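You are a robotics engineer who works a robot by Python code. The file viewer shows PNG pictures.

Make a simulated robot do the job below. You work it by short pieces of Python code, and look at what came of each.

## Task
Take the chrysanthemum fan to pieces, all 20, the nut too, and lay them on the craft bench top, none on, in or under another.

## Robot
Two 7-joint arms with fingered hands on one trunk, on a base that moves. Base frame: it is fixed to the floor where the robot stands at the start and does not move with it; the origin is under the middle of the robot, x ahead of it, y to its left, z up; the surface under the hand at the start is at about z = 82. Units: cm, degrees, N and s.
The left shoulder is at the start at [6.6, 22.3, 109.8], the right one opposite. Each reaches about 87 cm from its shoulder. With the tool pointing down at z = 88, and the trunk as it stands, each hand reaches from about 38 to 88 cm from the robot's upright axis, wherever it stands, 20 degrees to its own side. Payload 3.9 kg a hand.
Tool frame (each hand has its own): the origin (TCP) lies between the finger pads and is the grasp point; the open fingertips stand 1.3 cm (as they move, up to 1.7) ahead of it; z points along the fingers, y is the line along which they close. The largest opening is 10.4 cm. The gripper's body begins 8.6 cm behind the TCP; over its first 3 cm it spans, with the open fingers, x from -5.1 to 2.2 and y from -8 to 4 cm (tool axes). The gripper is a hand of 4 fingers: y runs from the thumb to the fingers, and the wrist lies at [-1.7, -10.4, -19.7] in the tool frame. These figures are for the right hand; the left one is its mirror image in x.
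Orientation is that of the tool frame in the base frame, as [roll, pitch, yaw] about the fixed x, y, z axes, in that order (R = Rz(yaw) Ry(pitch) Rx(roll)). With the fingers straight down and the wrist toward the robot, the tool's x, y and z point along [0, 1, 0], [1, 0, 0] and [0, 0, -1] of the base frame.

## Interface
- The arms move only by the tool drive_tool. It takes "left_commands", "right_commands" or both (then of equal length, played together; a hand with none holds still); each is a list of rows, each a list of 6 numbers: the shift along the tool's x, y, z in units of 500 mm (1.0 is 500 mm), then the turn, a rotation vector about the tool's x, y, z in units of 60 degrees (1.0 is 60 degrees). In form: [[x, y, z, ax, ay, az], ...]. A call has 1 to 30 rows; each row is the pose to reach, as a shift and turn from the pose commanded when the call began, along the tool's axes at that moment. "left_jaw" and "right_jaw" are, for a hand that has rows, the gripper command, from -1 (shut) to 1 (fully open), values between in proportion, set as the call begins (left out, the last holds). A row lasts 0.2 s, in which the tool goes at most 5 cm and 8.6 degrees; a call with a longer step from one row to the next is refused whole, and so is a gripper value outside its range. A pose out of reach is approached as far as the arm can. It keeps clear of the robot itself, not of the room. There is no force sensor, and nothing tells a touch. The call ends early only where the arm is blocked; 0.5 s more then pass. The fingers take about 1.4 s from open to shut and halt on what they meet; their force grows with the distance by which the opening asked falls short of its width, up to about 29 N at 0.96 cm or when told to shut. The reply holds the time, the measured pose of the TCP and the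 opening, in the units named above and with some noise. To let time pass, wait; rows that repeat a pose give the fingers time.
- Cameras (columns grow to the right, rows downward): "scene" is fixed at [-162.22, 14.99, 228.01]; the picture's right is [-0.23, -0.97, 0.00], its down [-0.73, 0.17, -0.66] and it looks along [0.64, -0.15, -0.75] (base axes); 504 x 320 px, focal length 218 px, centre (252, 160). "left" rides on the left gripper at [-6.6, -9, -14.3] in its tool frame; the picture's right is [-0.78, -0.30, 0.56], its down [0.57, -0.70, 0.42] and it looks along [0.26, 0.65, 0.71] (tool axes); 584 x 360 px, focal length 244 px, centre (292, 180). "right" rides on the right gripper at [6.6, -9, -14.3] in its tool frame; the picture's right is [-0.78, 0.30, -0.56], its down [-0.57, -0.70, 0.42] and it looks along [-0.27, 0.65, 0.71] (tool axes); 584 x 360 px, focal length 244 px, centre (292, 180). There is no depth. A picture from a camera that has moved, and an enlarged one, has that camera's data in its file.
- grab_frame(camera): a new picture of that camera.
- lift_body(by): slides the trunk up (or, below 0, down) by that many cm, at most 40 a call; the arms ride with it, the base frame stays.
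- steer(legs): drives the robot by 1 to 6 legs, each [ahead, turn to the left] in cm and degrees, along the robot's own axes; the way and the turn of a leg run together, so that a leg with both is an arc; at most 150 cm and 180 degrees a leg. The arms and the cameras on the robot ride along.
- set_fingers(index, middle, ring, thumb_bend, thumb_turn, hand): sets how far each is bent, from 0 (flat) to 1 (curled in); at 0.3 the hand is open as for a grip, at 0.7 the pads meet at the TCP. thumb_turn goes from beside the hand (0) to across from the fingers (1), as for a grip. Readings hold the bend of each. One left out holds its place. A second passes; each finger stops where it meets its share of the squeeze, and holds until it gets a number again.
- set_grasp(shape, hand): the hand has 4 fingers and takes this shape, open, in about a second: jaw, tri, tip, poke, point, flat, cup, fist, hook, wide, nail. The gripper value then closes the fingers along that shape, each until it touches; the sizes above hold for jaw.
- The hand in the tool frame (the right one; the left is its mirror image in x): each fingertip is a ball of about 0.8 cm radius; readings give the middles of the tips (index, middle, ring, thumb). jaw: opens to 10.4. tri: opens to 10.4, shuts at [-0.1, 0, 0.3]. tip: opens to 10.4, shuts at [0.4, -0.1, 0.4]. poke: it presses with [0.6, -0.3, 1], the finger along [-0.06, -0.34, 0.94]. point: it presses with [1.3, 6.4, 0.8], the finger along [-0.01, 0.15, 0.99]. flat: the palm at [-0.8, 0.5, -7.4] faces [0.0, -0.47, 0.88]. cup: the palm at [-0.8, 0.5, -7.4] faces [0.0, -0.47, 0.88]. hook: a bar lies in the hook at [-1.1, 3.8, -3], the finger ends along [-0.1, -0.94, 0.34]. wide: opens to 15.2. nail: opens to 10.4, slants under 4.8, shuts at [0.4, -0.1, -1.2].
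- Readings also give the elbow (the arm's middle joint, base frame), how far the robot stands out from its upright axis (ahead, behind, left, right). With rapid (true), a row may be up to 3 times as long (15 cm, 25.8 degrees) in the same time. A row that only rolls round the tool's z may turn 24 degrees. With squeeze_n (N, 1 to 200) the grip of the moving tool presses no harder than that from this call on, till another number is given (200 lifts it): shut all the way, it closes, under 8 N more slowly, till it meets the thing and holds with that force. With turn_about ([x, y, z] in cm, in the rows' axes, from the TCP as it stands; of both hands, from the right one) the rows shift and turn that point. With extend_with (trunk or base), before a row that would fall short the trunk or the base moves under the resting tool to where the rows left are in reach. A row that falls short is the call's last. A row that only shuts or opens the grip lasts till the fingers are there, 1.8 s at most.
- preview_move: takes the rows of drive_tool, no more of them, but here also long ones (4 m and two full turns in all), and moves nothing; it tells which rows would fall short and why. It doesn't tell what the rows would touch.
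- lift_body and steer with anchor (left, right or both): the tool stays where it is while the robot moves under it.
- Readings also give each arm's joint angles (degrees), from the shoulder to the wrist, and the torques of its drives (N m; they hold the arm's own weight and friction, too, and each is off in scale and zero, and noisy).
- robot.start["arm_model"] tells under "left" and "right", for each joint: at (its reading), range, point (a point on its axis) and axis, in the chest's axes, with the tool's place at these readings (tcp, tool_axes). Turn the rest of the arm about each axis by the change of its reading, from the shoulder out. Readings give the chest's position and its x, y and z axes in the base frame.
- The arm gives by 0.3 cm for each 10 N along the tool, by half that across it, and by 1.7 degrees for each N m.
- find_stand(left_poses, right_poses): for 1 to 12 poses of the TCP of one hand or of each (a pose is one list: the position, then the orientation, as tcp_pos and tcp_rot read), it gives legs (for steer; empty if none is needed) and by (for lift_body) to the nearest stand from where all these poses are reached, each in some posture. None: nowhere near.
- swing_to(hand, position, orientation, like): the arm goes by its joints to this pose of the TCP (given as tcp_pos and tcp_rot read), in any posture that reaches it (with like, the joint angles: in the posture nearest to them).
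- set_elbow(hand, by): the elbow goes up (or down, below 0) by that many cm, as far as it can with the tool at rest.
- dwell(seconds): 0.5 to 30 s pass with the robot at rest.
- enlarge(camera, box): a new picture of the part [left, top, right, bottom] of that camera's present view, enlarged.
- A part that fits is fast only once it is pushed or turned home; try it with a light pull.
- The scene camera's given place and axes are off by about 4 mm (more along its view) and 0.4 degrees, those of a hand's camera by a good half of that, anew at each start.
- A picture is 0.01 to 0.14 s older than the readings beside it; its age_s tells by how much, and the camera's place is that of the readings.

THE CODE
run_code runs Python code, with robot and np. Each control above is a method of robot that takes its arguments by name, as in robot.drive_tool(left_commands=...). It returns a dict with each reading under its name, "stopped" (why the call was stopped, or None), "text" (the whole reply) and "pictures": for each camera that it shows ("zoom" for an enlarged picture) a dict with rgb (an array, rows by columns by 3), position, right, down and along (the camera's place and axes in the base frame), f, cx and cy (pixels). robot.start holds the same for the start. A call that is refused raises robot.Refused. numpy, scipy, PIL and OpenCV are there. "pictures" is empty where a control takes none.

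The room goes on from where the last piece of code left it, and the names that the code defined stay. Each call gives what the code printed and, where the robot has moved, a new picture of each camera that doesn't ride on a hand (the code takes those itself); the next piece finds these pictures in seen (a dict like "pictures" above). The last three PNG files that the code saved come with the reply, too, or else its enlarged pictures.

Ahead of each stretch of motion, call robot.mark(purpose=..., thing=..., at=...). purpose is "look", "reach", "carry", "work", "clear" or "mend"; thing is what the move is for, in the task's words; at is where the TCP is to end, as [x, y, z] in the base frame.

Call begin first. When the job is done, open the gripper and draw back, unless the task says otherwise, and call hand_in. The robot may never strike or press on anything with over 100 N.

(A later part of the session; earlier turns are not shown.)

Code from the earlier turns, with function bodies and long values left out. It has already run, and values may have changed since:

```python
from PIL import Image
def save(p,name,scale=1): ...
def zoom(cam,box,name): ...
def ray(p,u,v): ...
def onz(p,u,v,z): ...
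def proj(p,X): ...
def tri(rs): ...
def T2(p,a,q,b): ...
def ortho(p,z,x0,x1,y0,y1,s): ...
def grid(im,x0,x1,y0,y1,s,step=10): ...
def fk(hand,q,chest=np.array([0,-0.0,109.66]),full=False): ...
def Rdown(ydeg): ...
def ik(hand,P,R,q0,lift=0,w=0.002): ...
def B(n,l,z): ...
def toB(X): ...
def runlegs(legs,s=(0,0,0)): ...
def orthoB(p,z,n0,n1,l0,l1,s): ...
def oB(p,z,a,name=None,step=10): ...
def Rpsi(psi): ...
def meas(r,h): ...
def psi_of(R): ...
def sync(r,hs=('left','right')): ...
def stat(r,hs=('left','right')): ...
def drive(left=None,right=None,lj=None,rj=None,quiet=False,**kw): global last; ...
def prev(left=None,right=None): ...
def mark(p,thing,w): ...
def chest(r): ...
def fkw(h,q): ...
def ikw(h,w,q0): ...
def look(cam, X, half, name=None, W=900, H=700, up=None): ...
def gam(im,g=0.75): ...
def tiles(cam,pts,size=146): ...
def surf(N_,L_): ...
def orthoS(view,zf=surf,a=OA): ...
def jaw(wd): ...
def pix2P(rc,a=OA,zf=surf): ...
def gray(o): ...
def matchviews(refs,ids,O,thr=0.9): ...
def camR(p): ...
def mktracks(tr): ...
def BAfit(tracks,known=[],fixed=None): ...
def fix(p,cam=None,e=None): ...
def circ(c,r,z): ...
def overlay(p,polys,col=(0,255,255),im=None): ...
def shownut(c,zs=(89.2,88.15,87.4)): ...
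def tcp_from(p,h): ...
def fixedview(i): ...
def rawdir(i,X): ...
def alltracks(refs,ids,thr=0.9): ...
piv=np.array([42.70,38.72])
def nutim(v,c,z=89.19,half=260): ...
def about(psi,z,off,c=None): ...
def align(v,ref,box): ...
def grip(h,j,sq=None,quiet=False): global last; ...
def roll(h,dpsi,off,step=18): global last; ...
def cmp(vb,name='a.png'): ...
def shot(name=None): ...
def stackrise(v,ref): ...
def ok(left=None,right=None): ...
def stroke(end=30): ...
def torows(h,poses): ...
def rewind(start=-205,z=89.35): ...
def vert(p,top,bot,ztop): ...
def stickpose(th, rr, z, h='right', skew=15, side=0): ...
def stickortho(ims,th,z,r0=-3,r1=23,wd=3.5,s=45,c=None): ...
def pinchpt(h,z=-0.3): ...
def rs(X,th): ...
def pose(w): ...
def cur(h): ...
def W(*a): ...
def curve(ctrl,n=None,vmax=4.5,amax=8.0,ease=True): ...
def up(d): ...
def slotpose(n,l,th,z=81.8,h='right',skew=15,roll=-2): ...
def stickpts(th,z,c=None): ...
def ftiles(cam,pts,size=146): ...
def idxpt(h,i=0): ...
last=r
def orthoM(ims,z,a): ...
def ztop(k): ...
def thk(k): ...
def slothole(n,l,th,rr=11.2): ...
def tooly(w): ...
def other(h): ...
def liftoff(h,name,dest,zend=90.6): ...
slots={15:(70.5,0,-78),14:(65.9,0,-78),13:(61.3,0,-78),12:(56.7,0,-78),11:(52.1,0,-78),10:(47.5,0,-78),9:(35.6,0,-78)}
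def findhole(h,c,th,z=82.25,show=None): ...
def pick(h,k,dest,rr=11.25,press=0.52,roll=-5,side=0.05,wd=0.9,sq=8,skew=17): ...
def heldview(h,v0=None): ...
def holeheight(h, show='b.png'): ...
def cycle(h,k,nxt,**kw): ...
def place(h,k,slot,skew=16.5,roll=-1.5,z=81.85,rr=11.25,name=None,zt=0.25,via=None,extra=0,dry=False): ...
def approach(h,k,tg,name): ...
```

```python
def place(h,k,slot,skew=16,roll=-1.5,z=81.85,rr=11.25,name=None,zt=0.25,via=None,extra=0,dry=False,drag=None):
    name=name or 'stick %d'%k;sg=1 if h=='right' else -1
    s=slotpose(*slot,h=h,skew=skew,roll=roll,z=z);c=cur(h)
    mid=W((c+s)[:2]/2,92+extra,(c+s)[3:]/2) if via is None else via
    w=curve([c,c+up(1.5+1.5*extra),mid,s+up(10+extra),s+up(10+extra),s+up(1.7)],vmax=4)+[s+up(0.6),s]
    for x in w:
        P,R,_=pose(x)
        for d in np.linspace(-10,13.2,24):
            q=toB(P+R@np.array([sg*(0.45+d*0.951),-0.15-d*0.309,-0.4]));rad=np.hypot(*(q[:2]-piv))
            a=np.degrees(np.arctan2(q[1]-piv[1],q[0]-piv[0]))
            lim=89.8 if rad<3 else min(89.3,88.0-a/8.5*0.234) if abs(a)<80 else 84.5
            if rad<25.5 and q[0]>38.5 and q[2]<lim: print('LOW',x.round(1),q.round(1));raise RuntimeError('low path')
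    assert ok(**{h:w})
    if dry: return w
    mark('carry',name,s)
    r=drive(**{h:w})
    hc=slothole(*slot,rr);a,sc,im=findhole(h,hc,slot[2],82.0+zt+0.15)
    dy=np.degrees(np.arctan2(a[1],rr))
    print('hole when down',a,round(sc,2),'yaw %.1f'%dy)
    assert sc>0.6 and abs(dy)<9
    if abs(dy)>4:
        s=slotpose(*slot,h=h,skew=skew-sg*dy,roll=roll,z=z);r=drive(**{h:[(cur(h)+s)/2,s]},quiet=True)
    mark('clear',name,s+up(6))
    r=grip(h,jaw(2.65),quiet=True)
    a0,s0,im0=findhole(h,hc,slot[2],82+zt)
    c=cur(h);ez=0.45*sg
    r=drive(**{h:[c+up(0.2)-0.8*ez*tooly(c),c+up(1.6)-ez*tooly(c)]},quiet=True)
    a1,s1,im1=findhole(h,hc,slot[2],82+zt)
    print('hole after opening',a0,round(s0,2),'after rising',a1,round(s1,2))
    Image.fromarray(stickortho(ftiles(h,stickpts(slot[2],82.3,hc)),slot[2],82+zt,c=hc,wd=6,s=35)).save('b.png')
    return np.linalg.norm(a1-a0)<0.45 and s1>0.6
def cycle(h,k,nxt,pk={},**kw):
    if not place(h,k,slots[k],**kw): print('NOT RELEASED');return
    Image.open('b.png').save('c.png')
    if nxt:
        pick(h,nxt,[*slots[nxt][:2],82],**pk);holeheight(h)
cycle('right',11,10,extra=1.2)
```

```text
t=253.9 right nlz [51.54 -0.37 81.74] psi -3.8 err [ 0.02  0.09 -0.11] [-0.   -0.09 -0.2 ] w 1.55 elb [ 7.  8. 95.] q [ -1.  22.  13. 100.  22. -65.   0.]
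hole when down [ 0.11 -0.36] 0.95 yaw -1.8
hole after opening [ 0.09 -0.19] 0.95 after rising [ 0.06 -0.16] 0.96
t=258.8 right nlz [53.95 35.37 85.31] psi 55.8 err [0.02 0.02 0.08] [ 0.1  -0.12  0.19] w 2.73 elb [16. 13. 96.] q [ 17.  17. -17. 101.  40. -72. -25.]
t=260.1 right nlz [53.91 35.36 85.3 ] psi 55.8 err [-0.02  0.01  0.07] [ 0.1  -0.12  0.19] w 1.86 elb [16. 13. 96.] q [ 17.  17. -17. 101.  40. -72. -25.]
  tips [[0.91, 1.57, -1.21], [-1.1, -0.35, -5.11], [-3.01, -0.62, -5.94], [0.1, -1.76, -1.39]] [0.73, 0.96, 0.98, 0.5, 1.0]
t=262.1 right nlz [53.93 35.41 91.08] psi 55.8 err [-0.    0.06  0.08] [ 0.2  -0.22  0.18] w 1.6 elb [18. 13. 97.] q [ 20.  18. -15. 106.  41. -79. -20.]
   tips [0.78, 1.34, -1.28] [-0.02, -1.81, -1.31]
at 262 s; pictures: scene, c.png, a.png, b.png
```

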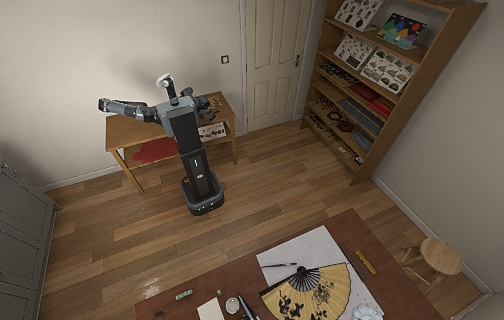

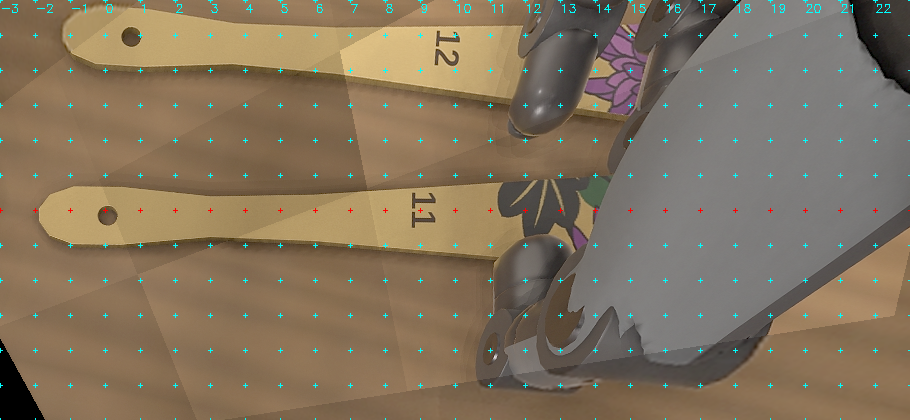

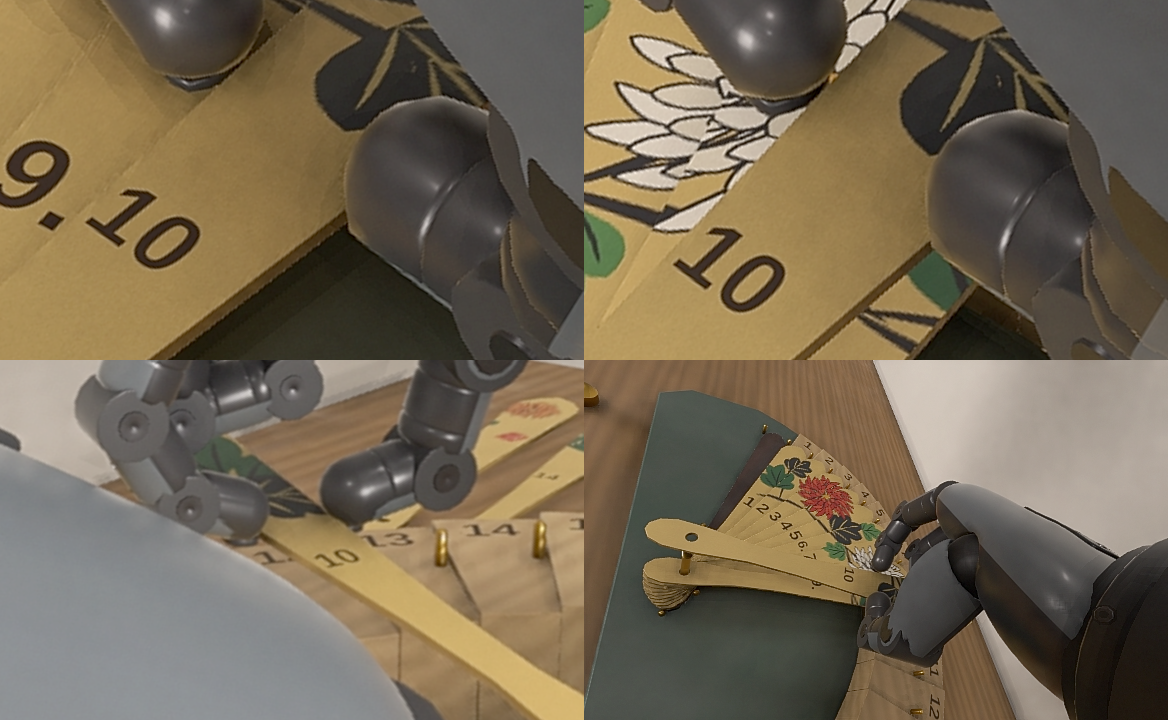

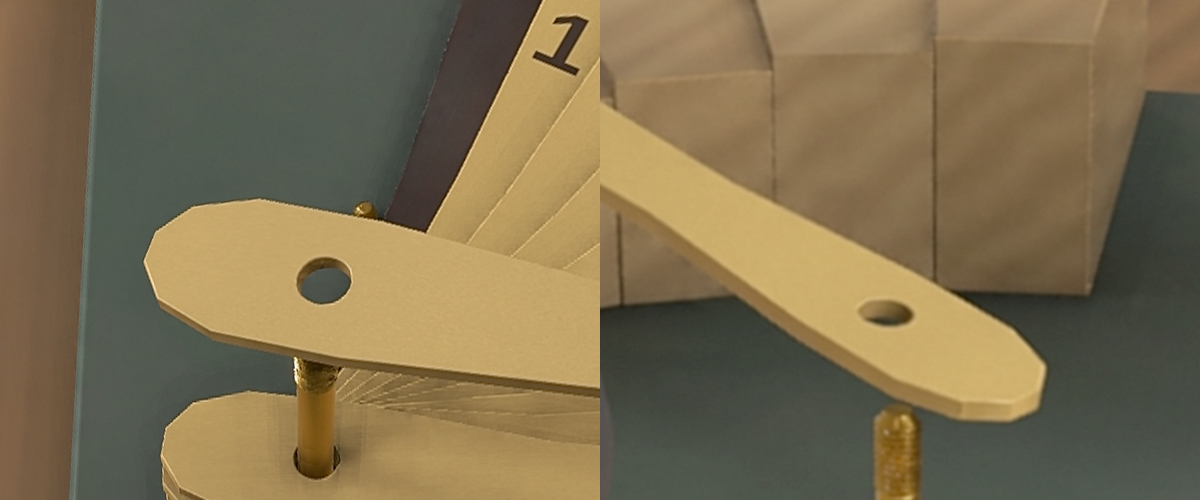

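```python
slots[10]=(47.35,-4.1,-78);slots[9]=(35.3,0,-80)
cycle('right',10,9,extra=1.0)
```

```text
t=265.6 right nlz [47.44 -4.52 81.79] psi -3.7 err [-0.02  0.04 -0.06] [ 0.2   0.31 -0.29] w 1.61 elb [ 4.  7. 96.] q [ -6.  23.  20. 103.  28. -67.  -6.]
hole when down [ 0.06 -0.29] 0.95 yaw -1.5
hole after opening [ 0.09 -0.16] 0.95 after rising [ 0.16 -0.04] 0.96
t=270.5 right nlz [54.38 37.28 85.14] psi 64.6 err [0.08 0.23 0.14] [ 0.1   0.11 -0.09] w 2.69 elb [18. 14. 97.] q [ 22.  17. -18.  95.  47. -74. -33.]
t=271.8 right nlz [54.49 37.22 85.13] psi 64.4 err [0.19 0.18 0.13] [-0.    0.09  0.11] w 1.78 elb [18. 14. 97.] q [ 22.  17. -18.  96.  47. -74. -33.]
  tips [[0.83, 1.32, -1.23], [-1.07, -0.29, -5.08], [-3.08, -0.68, -5.89], [0.03, -1.91, -1.27]] [0.73, 0.96, 0.98, 0.5, 1.0]
t=273.9 right nlz [54.31 37.11 91.02] psi 64.4 err [0.01 0.06 0.02] [0.1  0.09 0.11] w 1.61 elb [19. 14. 98.] q [ 24.  18. -15. 102.  48. -81. -28.]
   tips [0.8, 1.31, -1.19] [0.03, -1.91, -1.27]
at 274 s; pictures: scene, c.png, a.png, b.png
```

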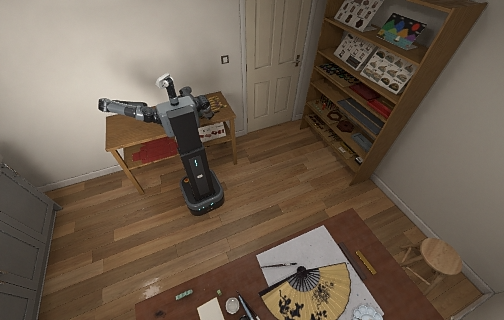

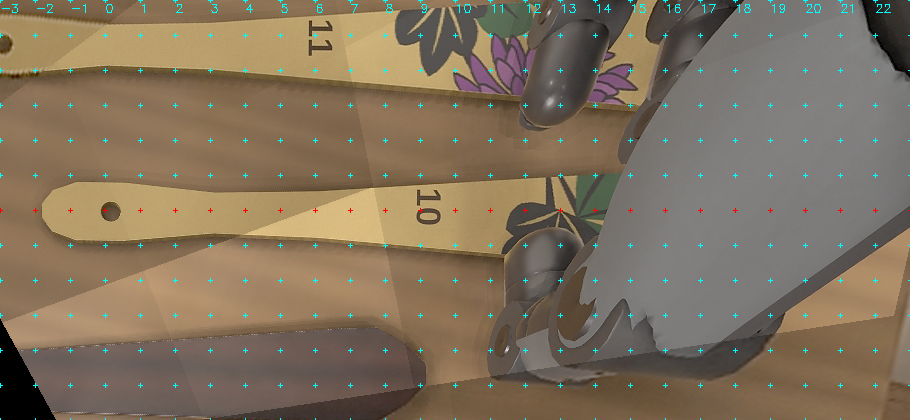

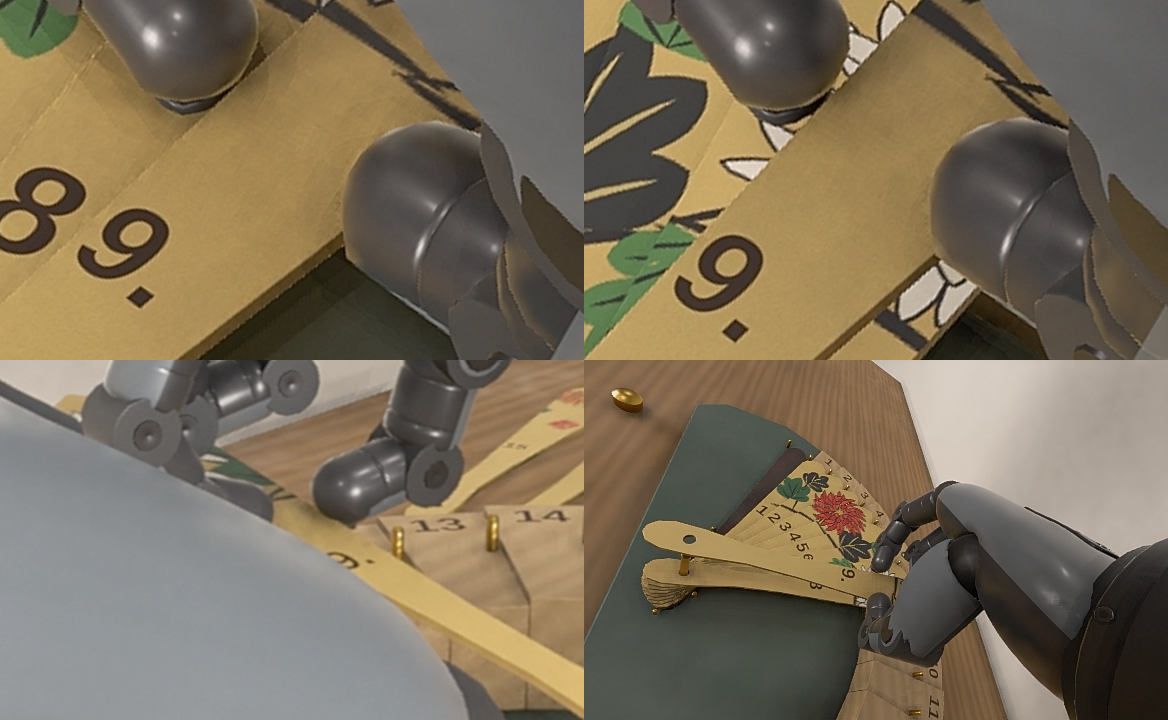

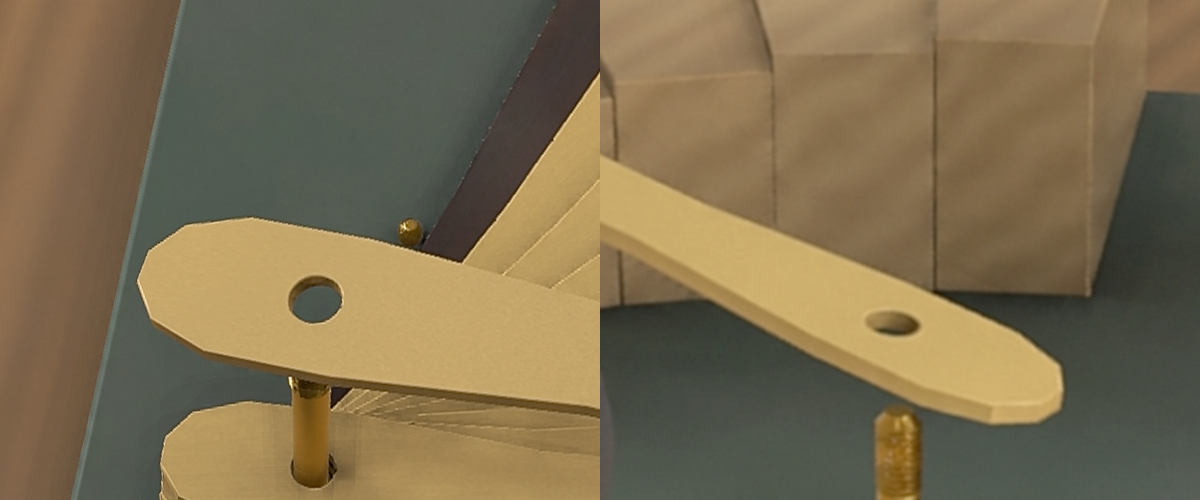

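```python
okk=place('right',9,slots[9],extra=1.0);print(okk)
if okk:
    wr=curve([cur('right'),cur('right')+up(7),W(36,13,93,58,0)])
    mark('clear','stick 9',[36,13,93]);assert ok(right=wr);drive(right=wr)
    r=robot.set_grasp(shape='nail',hand='left');last=r
    ims=ftiles('right',np.array([B(n,l,82) for n in (30,75) for l in (-12,22)]),146)
    save(robot.grab_frame(camera='right')['pictures']['right'],'r.png',2)
    zs=robot.enlarge(camera='scene',box=[185,85,245,123])['pictures']['zoom'];save(zs,'c.png',2)
```

```text
t=277.6 right nlz [35.3  -0.39 81.82] psi -5.9 err [-0.1   0.07 -0.03] [-0.1  0.1 -0.1] w 1.53 elb [-8. 11. 97.] q [-28.  13.  18. 126.  25. -64.  -4.]
hole when down [-0.01  0.24] 0.95 yaw 1.2
hole after opening [0.09 1.09] 0.95 after rising [0.09 0.96] 0.96
True
t=282.1 right nlz [36.06 12.91 93.13] psi 58.3 err [ 0.06 -0.09  0.13] [ 0.3 -0.2 -0.3] w 2.6 elb [ -1.   1. 100.] q [-17.  37.  18. 136.  71. -90. -35.]
at 283 s; pictures: scene, b.png, r.png, c.png
```

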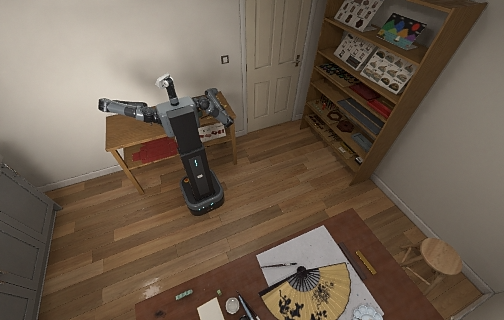

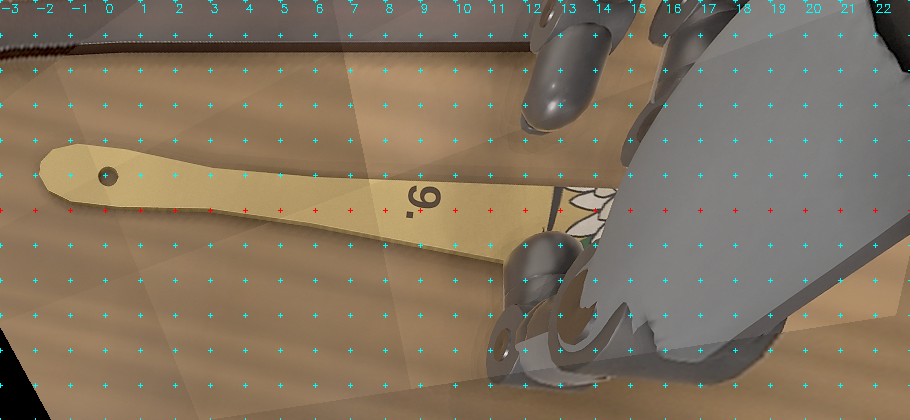

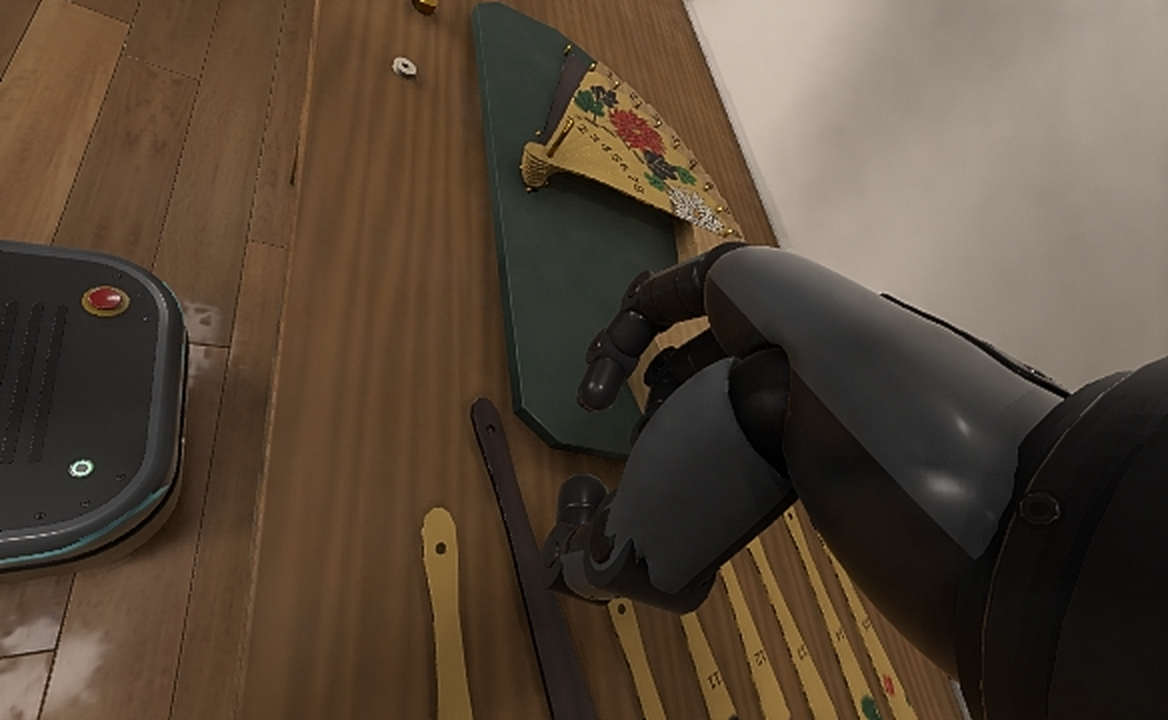

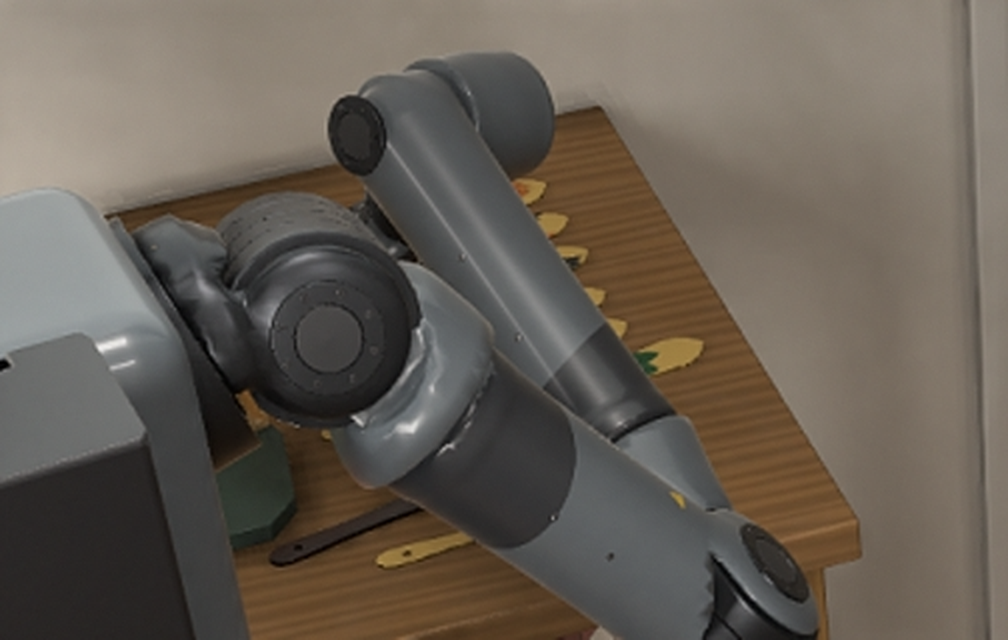

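```python
slots.update({8:(45,96,10)});slots.update({k:(64-5*(7-k),79,85) for k in range(1,8)})
tg=W(stickpose(thk(8),11.2,ztop(7)-0.53,'left',skew=17,side=0.0),1)
mark('reach','stick 8',tg)
r=robot.set_elbow(hand='left',by=-24);last=r;stat(r,['left'])
w=curve([cur('left'),W(48,52,94,-75),tg+up(6),tg+up(1.0)],vmax=4.5)
assert ok(left=w+[tg])
r=drive(left=w,lj=jaw(2.6),squeeze_n=200);print(r['left_fingertips'])
v=look('right',pinchpt('left'),3.5,None,900,500);vc=look('left',pinchpt('left'),3.5,None,900,500)
Image.fromarray(gam(np.vstack([v['rgb'],vc['rgb']]))).save('a.png')
Image.fromarray(stickortho(ftiles('left',stickpts(0,85.5)),0,ztop(8))).save('b.png')
```

```text
t=286.0 left nlz [34.99 62.11 92.08] psi -77.7 err [-0.01  0.11  0.08] [-0.  -0.3 -0.3] w 10.19 elb [  4.  90. 110.] q [  9.  65. -20. 131.  87. -69. -37.]
t=288.3 left nlz [54.45 38.73 85.68] psi -72.9 err [ 0.07  0.02 -0.07] [ 0.2  -0.4  -0.09] w 2.62 elb [ 25.  70. 106.] q [ 51.  19. -51.  77.  66. -62. -27.]
[[-0.91, 1.94, -1.15], [1.14, -0.41, -4.62], [2.93, -0.62, -5.39], [0.05, -2.23, -1.29]]
at 288 s; pictures: scene, a.png, b.png
```

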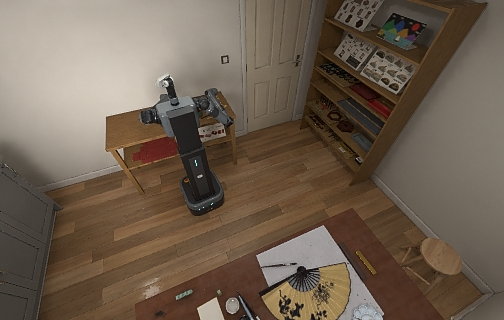

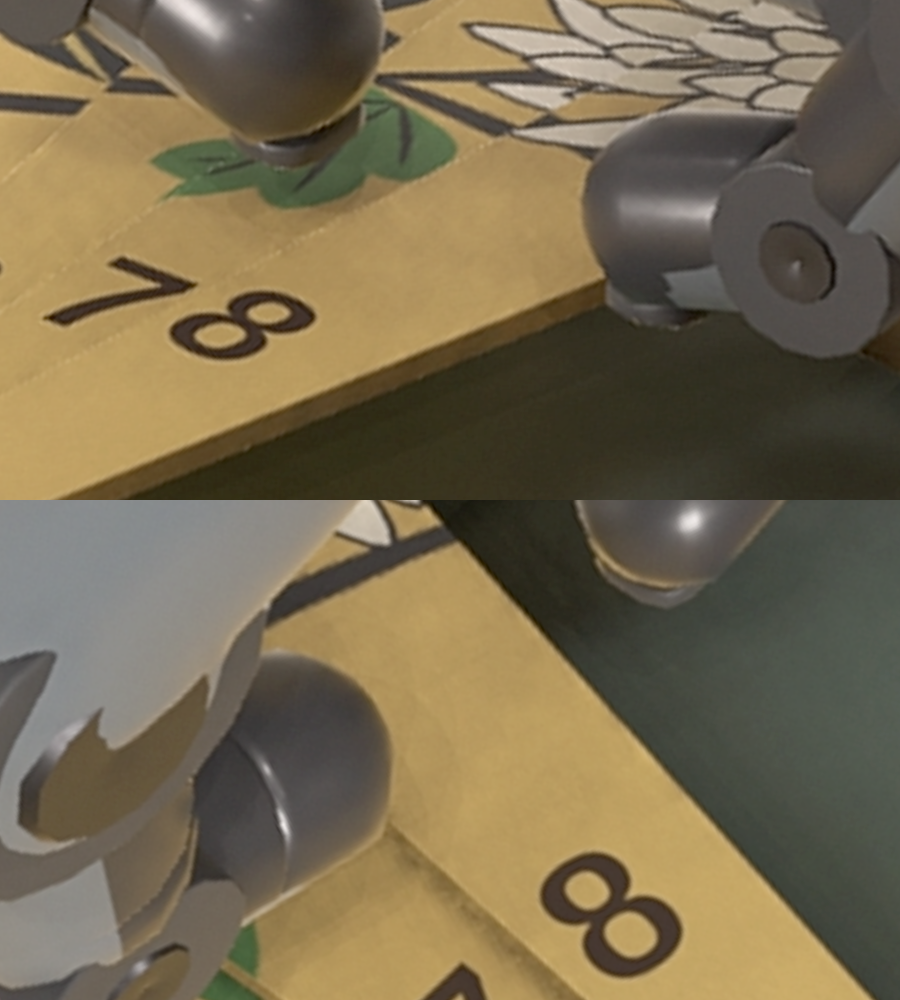

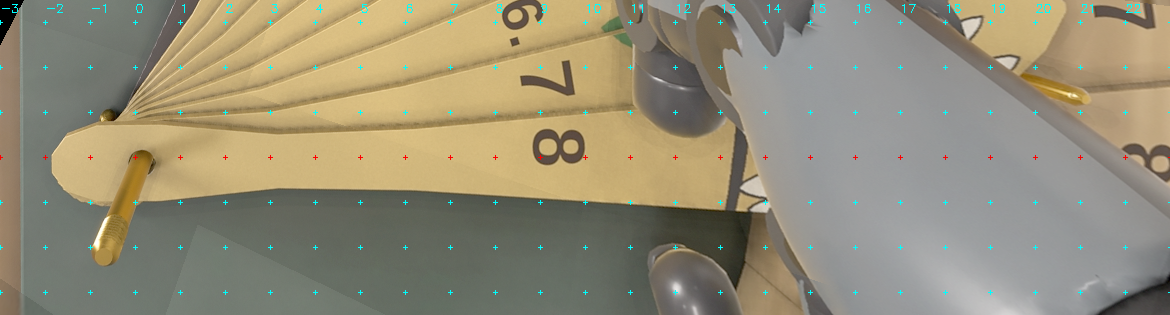

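```python
import inspect
print(tg,cur('left'))
mark('reach','stick 8',tg)
r=drive(left=[tg+up(0.5),tg])
va=look('left',pinchpt('left'),3,None,584,360);vb=look('right',pinchpt('left'),3,None,584,360)
r=grip('left',jaw(0.9),8)
vc=look('left',pinchpt('left'),3,None,584,360);vd=look('right',pinchpt('left'),3,None,584,360)
Image.fromarray(gam(np.vstack([np.hstack([va['rgb'],vb['rgb']]),np.hstack([vc['rgb'],vd['rgb']])]))).save('a.png')
```

```text
[ 54.37  38.71  84.75 -73.     1.     0.  ] [ 54.37  38.71  85.75 -73.     1.     0.  ]
t=289.1 left nlz [54.48 38.76 84.91] psi -73.0 err [0.11 0.05 0.16] [ 0.2  -0.3   0.01] w 2.68 elb [ 24.  69. 106.] q [ 50.  18. -51.  76.  66. -62. -28.]
t=290.4 left nlz [54.44 38.74 84.87] psi -73.0 err [0.06 0.03 0.12] [ 0.2 -0.2  0. ] w 1.71 elb [ 24.  69. 106.] q [ 51.  18. -51.  76.  66. -62. -28.]
  tips [[-0.78, 1.41, -1.19], [1.12, -0.38, -5.1], [2.99, -0.61, -5.87], [-0.1, -1.74, -1.48]] [0.73, 0.96, 0.98, 0.5, 1.0]
at 290 s; pictures: scene, a.png
```

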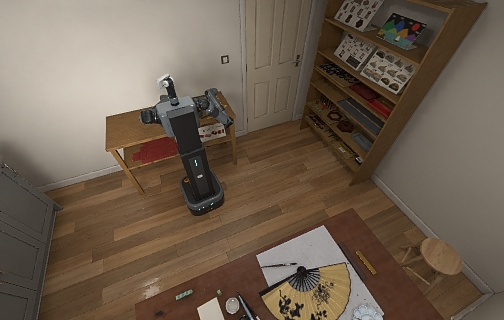

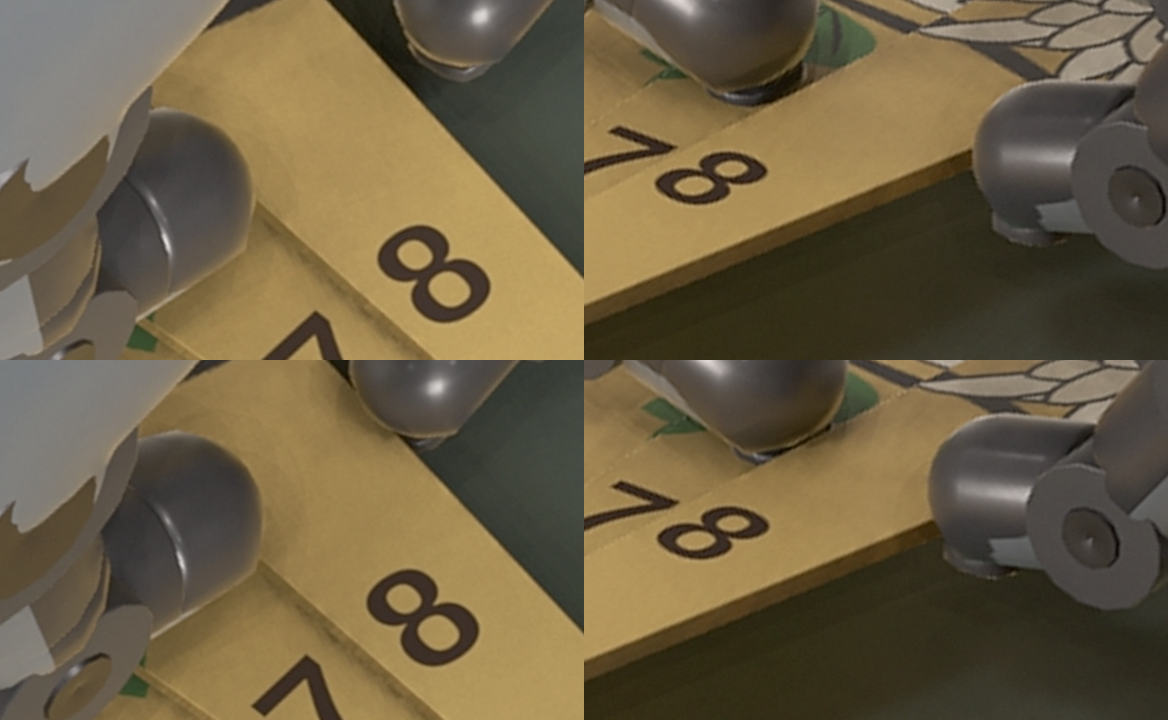

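```python
liftoff('left','stick 8',[45,96,82],zend=91)
heldview('left',vc);holeheight('left');
```

```text
t=292.6 left nlz [54.33 38.73 90.82] psi -73.0 err [-0.04  0.02 -0.18] [ 0.2  -0.3   0.01] w 1.52 elb [ 26.  70. 108.] q [ 53.  21. -48.  82.  67. -67. -23.]
   tips [-0.78, 1.33, -1.19] [-0.03, -1.89, -1.29]
at 293 s; pictures: scene, a.png, b.png
```

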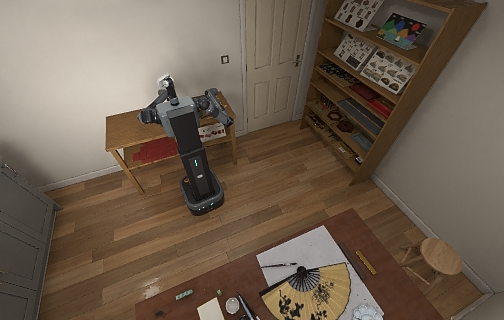

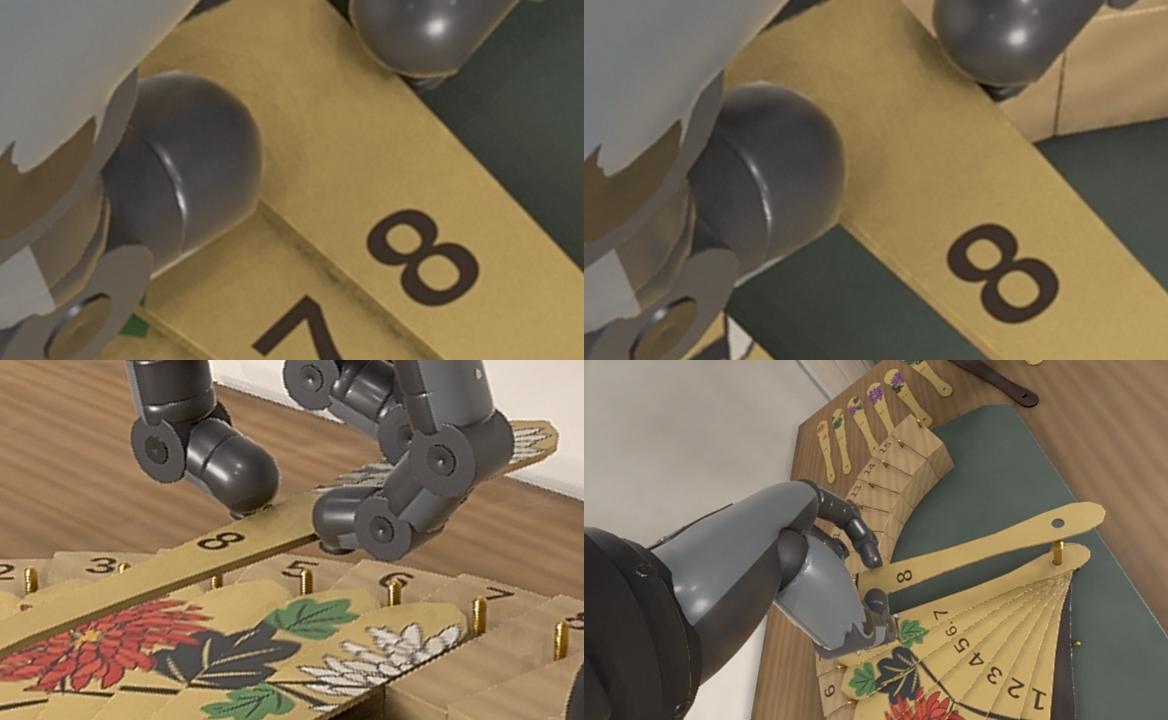

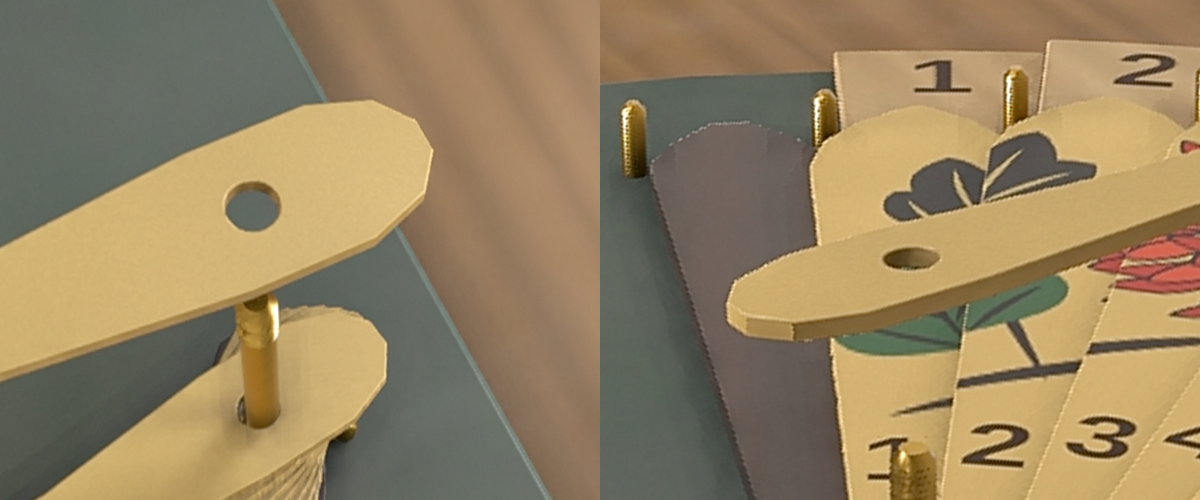

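```python
w=place('left',8,slots[8],roll=1,extra=1,dry=True)
print(np.round(w,1))
v=look('scene',B(52,88,82),40,'c.png',1000,700)
```

```text
[[ 54.1  40.3  92.  -72.7   1.    0. ]
 [ 53.5  44.2  92.5 -72.1   1.    0. ]
 [ 52.9  48.2  92.8 -71.5   1.    0. ]
 [ 52.3  52.1  92.9 -70.9   1.    0. ]
 [ 51.7  56.   93.  -70.3   1.    0. ]
 [ 51.1  60.   93.  -69.7   1.    0. ]
 [ 50.5  63.9  93.  -69.    1.    0. ]
 [ 49.8  67.9  92.9 -68.4   1.    0. ]
 [ 49.2  71.8  92.9 -67.8   1.    0. ]
 [ 48.6  75.7  92.8 -67.2   1.    0. ]
 [ 48.   79.7  92.6 -66.6   1.    0. ]
 [ 47.4  83.6  92.3 -66.    1.    0. ]
 [ 46.8  87.5  91.9 -65.3   1.    0. ]
 [ 46.2  91.4  91.1 -64.7   1.    0. ]
 [ 45.7  94.8  89.3 -64.2   1.    0. ]
 [ 45.5  96.   85.5 -64.    1.    0. ]
 [ 45.5  96.1  83.6 -64.    1.    0. ]
 [ 45.5  96.1  82.4 -64.    1.    0. ]
 [ 45.5  96.1  81.8 -64.    1.    0. ]]
at 293 s; pictures: scene, c.png
```

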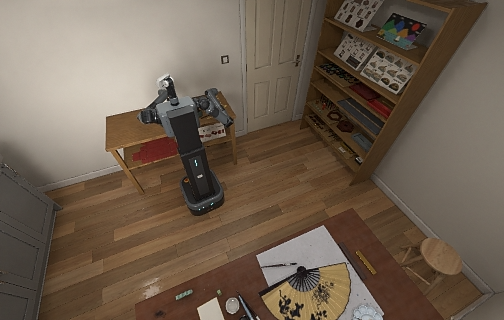

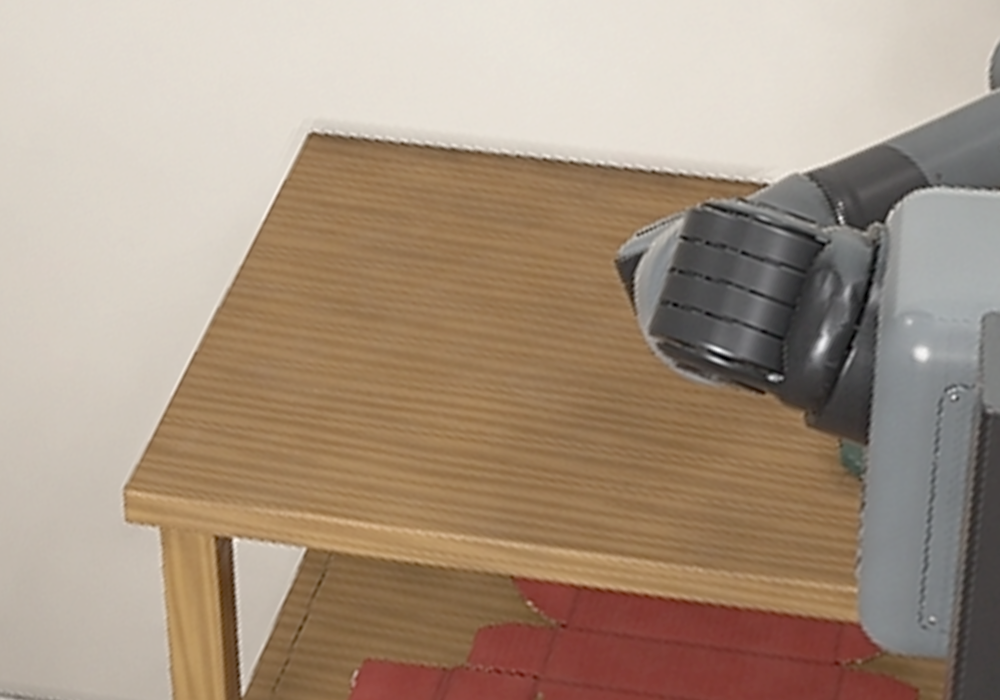

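```python
print(place('left',8,slots[8],roll=1,extra=1))
look('left',pinchpt('left'),5,'a.png',800,500);
```

```text
t=297.2 left nlz [45.43 96.23 81.69] psi -63.9 err [-0.04  0.17 -0.16] [ 0.1 -0.1 -0.1] w 1.61 elb [ 14.  86. 110.] q [ 34.  54. -17.  46.  93. -83. -90.]
Traceback (most recent call last):
  File "code101", line 1, in <module>
    print(place('left',8,slots[8],roll=1,extra=1))
          ~~~~~^^^^^^^^^^^^^^^^^^^^^^^^^^^^^^^^^^
  File "code93", line 18, in place
    hc=slothole(*slot,rr);a,sc,im=findhole(h,hc,slot[2],82.0+zt+0.15)
                                  ~~~~~~~~^^^^^^^^^^^^^^^^^^^^^^^^^^^
  File "code85", line 6, in findhole
    zz=fix(robot.enlarge(camera=h,box=box)['pictures']['zoom'],h)
           ~~~~~~~~~~~~~^^^^^^^^^^^^^^^^^^
Refused: 586 is not a number from 0 to 584
at 297 s; pictures: scene
```

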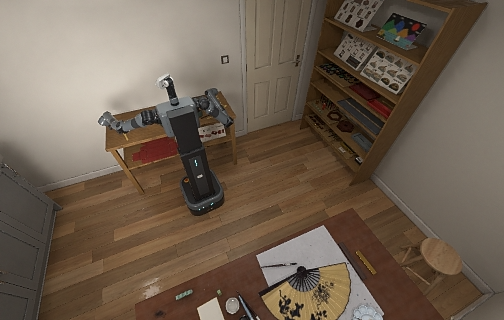

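```python
src=inspect.getsource(findhole).replace("int(uv[:,0].max())+1,int(uv[:,1].max())+1]","min(584,int(uv[:,0].max())+1),min(360,int(uv[:,1].max())+1)]")
exec(src)
slot=slots[8];hc=slothole(*slot,11.25)
a,sc,im=findhole('left',hc,slot[2],82.4);print(a,sc)
v=look('left',pinchpt('left'),4,None,584,360);p=robot.grab_frame(camera='left')['pictures']['left']
Image.fromarray(gam(np.hstack([v['rgb'],np.asarray(p['rgb'])]))).save('a.png')
```

```text
[ 0.14 -0.34] 0.9464004635810852
at 297 s; pictures: a.png
```

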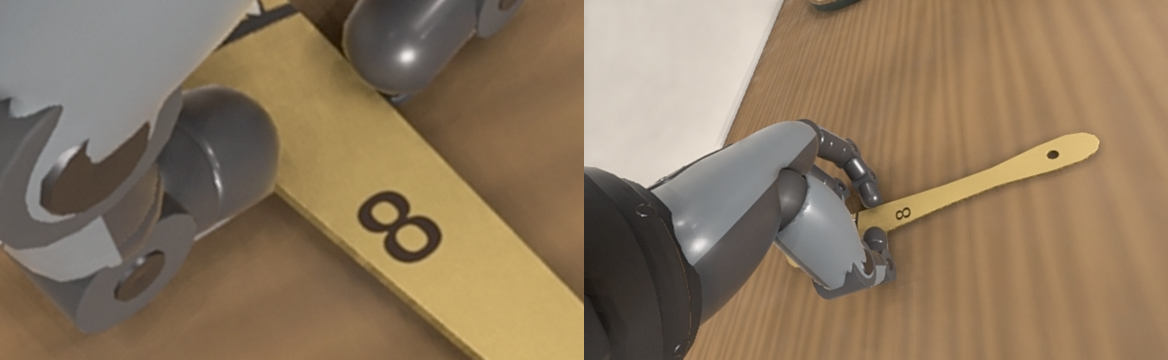

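```python
def release(h,slot,name,rr=11.25,zt=0.25):
    sg=1 if h=='right' else -1;hc=slothole(*slot,rr)
    mark('clear',name,cur(h)+up(6))
    r=grip(h,jaw(2.65),quiet=True)
    a0,s0,im0=findhole(h,hc,slot[2],82+zt)
    c=cur(h);ez=0.45*sg
    r=drive(**{h:[c+up(0.2)-0.8*ez*tooly(c),c+up(1.6)-ez*tooly(c)]},quiet=True)
    a1,s1,im1=findhole(h,hc,slot[2],82+zt)
    print('hole after opening',a0,round(s0,2),'after rising',a1,round(s1,2))
    return np.linalg.norm(a1-a0)<0.45 and s1>0.6
print(release('left',slots[8],'stick 8'))
v=look('left',pinchpt('left'),4,None,584,360);p=robot.grab_frame(camera='left')['pictures']['left']
Image.fromarray(gam(np.hstack([v['rgb'],np.asarray(p['rgb'])]))).save('a.png')
```

```text
hole after opening [ 0.14 -0.39] 0.95 after rising [ 0.14 -0.19] 0.95
True
at 299 s; pictures: scene, a.png
```

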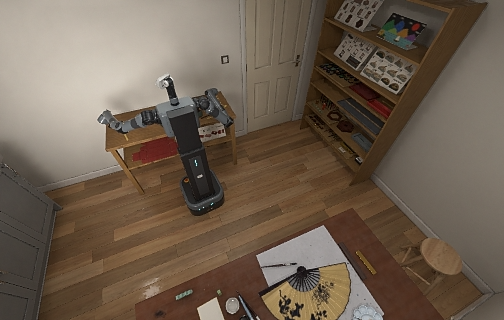

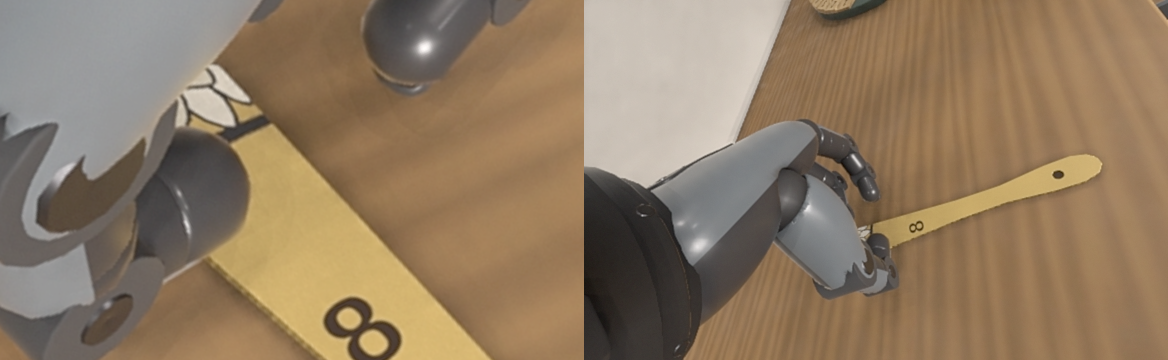

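```python
PK=dict(rr=11.2,roll=1,press=0.53,side=0.0)
def liftoff(h,name,dest,zend=91):
    mark('carry',name,dest)
    c=cur(h);zs=[0.4,1.0]
    while c[2]+zs[-1]+1.2<zend: zs.append(zs[-1]+0.8)
    zs.append(zend-c[2])
    r=drive(**{h:[c+up(d) for d in zs]});print('   tips',r[h+'_fingertips'][0],r[h+'_fingertips'][3]);return r
pick('left',7,[*slots[7][:2],82],**PK);holeheight('left');
w=place('left',7,slots[7],roll=1,extra=1,dry=True);print(np.round(w,1))
```

```text
t=303.0 left nlz [54.46 40.72 84.73] psi -64.2 err [0.21 0.28 0.21] [ 0.1  -0.11 -0.3 ] w 2.68 elb [ 23.  71. 105.] q [ 46.  21. -50.  81.  59. -60. -18.]
t=304.5 left nlz [54.36 40.45 84.73] psi -64.2 err [0.11 0.02 0.21] [-0.   -0.11 -0.3 ] w 1.69 elb [ 23.  71. 105.] q [ 46.  21. -50.  81.  59. -60. -18.]
  tips [[-0.76, 1.39, -1.25], [1.03, -0.25, -5.21], [3.12, -0.67, -5.93], [0.0, -1.97, -1.38]] [0.73, 0.97, 0.99, 0.5, 1.0]
t=306.8 left nlz [54.35 40.59 90.85] psi -64.2 err [ 0.1   0.15 -0.15] [ 0.1  -0.11 -0.3 ] w 1.54 elb [ 24.  72. 106.] q [ 49.  23. -47.  88.  60. -67. -13.]
   tips [-0.81, 1.36, -1.21] [-0.04, -1.92, -1.35]
[[ 54.6  41.9  92.1 -61.7   1.   -0. ]
 [ 55.5  45.6  92.7 -54.5   1.   -0. ]
 [ 56.5  49.4  92.9 -47.3   1.   -0. ]
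 [ 57.4  53.1  93.  -40.    1.   -0. ]
 [ 58.4  56.9  93.  -32.7   1.   -0. ]
 [ 59.3  60.6  92.9 -25.4   1.   -0. ]
 [ 60.3  64.4  92.8 -18.1   1.   -0. ]
 [ 61.2  68.2  92.6 -10.9   1.   -0. ]
 [ 62.2  71.9  92.2  -3.6   1.   -0. ]
 [ 63.1  75.6  91.4   3.5   1.   -0. ]
 [ 63.9  78.6  89.2   9.4   1.   -0. ]
 [ 64.1  79.5  85.5  11.    1.   -0. ]
 [ 64.1  79.5  83.6  11.    1.    0. ]
 [ 64.1  79.5  82.4  11.    1.    0. ]
 [ 64.1  79.5  81.8  11.    1.    0. ]]
at 307 s; pictures: scene, a.png, b.png
```

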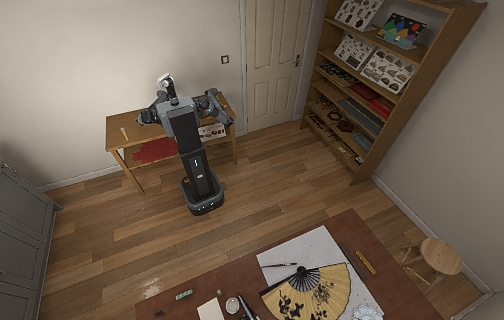

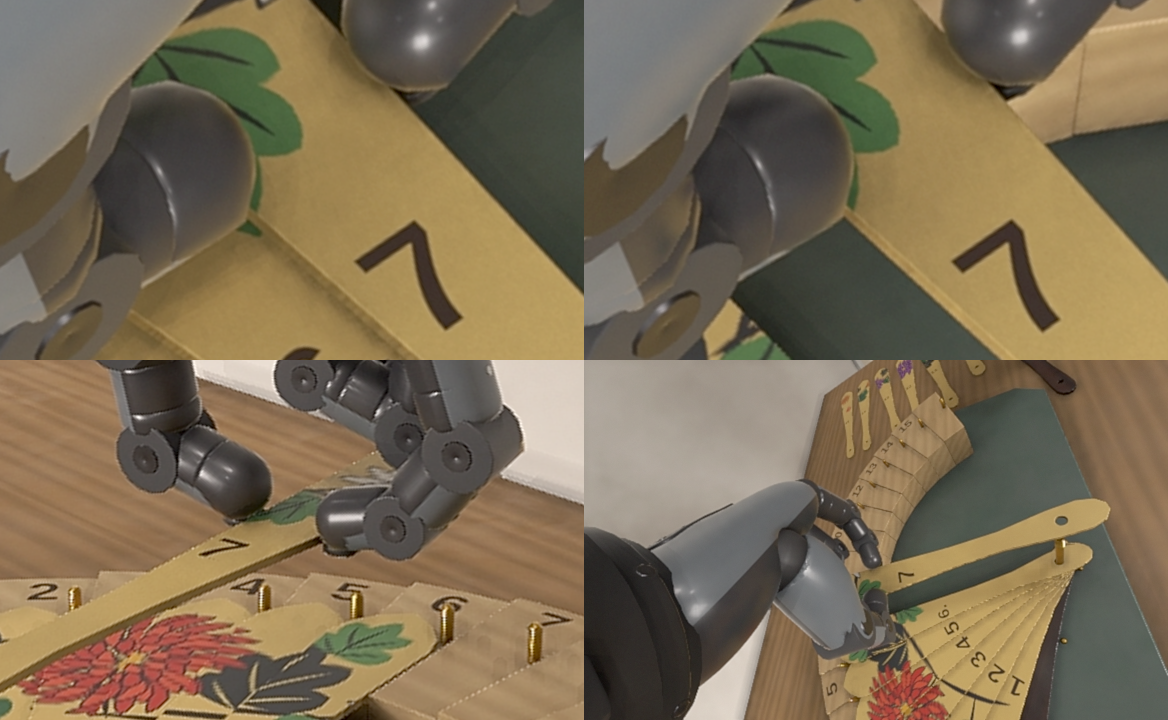

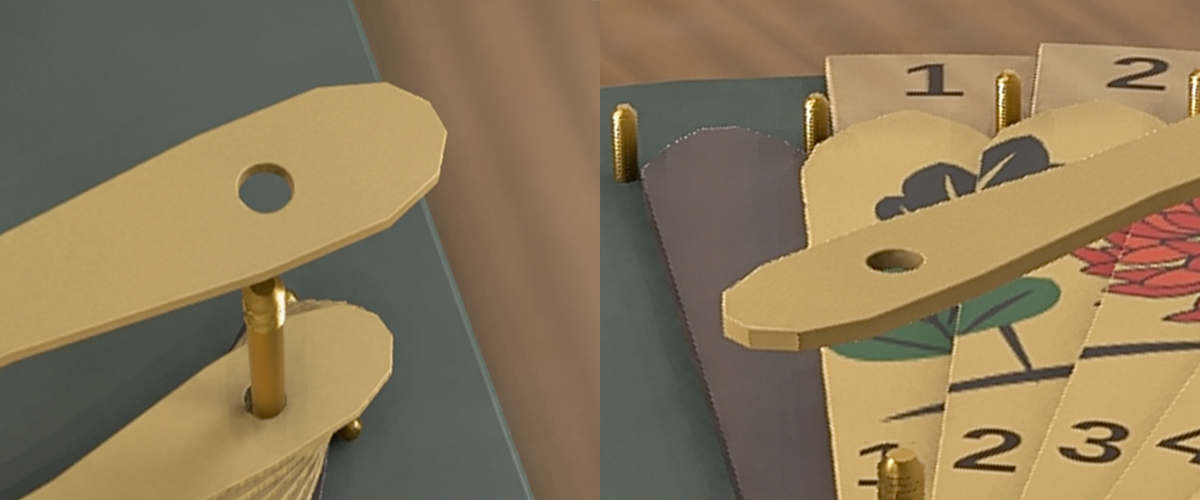

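```python
srcp=inspect.getsource(place).replace("ez=0.45*sg","ez=(0.45 if sg>0 else -0.25)")
exec(srcp)
cycle('left',7,6,pk=PK,roll=1,extra=1)
```

```text
t=310.5 left nlz [64.11 79.6  81.78] psi 11.1 err [ 0.05  0.13 -0.07] [ 0.2  0.2 -0.1] w 1.36 elb [ 19.  79. 105.] q [ 38.  35. -33.  62.  32. -52.  30.]
hole when down [ 0.14 -0.34] 0.94 yaw -1.7
hole after opening [ 0.14 -0.49] 0.94 after rising [ 0.16 -0.39] 0.95
t=316.0 left nlz [53.82 41.95 84.48] psi -55.9 err [-0.05 -0.17  0.19] [ 0.2 -0.1 -0.1] w 2.73 elb [ 22.  72. 104.] q [ 43.  23. -51.  86.  51. -59.  -6.]
t=317.3 left nlz [53.77 41.96 84.44] psi -55.9 err [-0.1  -0.16  0.15] [ 0.3 -0.1 -0.1] w 1.81 elb [ 22.  72. 104.] q [ 43.  24. -51.  86.  51. -59.  -6.]
  tips [[-0.75, 1.41, -1.22], [1.09, -0.36, -5.07], [2.96, -0.73, -5.87], [-0.08, -1.97, -1.37]] [0.73, 0.96, 0.98, 0.5, 1.0]
t=319.6 left nlz [53.9 42.1 90.8] psi -55.8 err [ 0.03 -0.02 -0.2 ] [ 0.3 -0.1 -0.2] w 1.5 elb [ 23.  73. 106.] q [ 46.  26. -47.  93.  54. -66.  -3.]
   tips [-0.8, 1.34, -1.17] [-0.12, -1.87, -1.36]
at 320 s; pictures: scene, c.png, a.png, b.png
```

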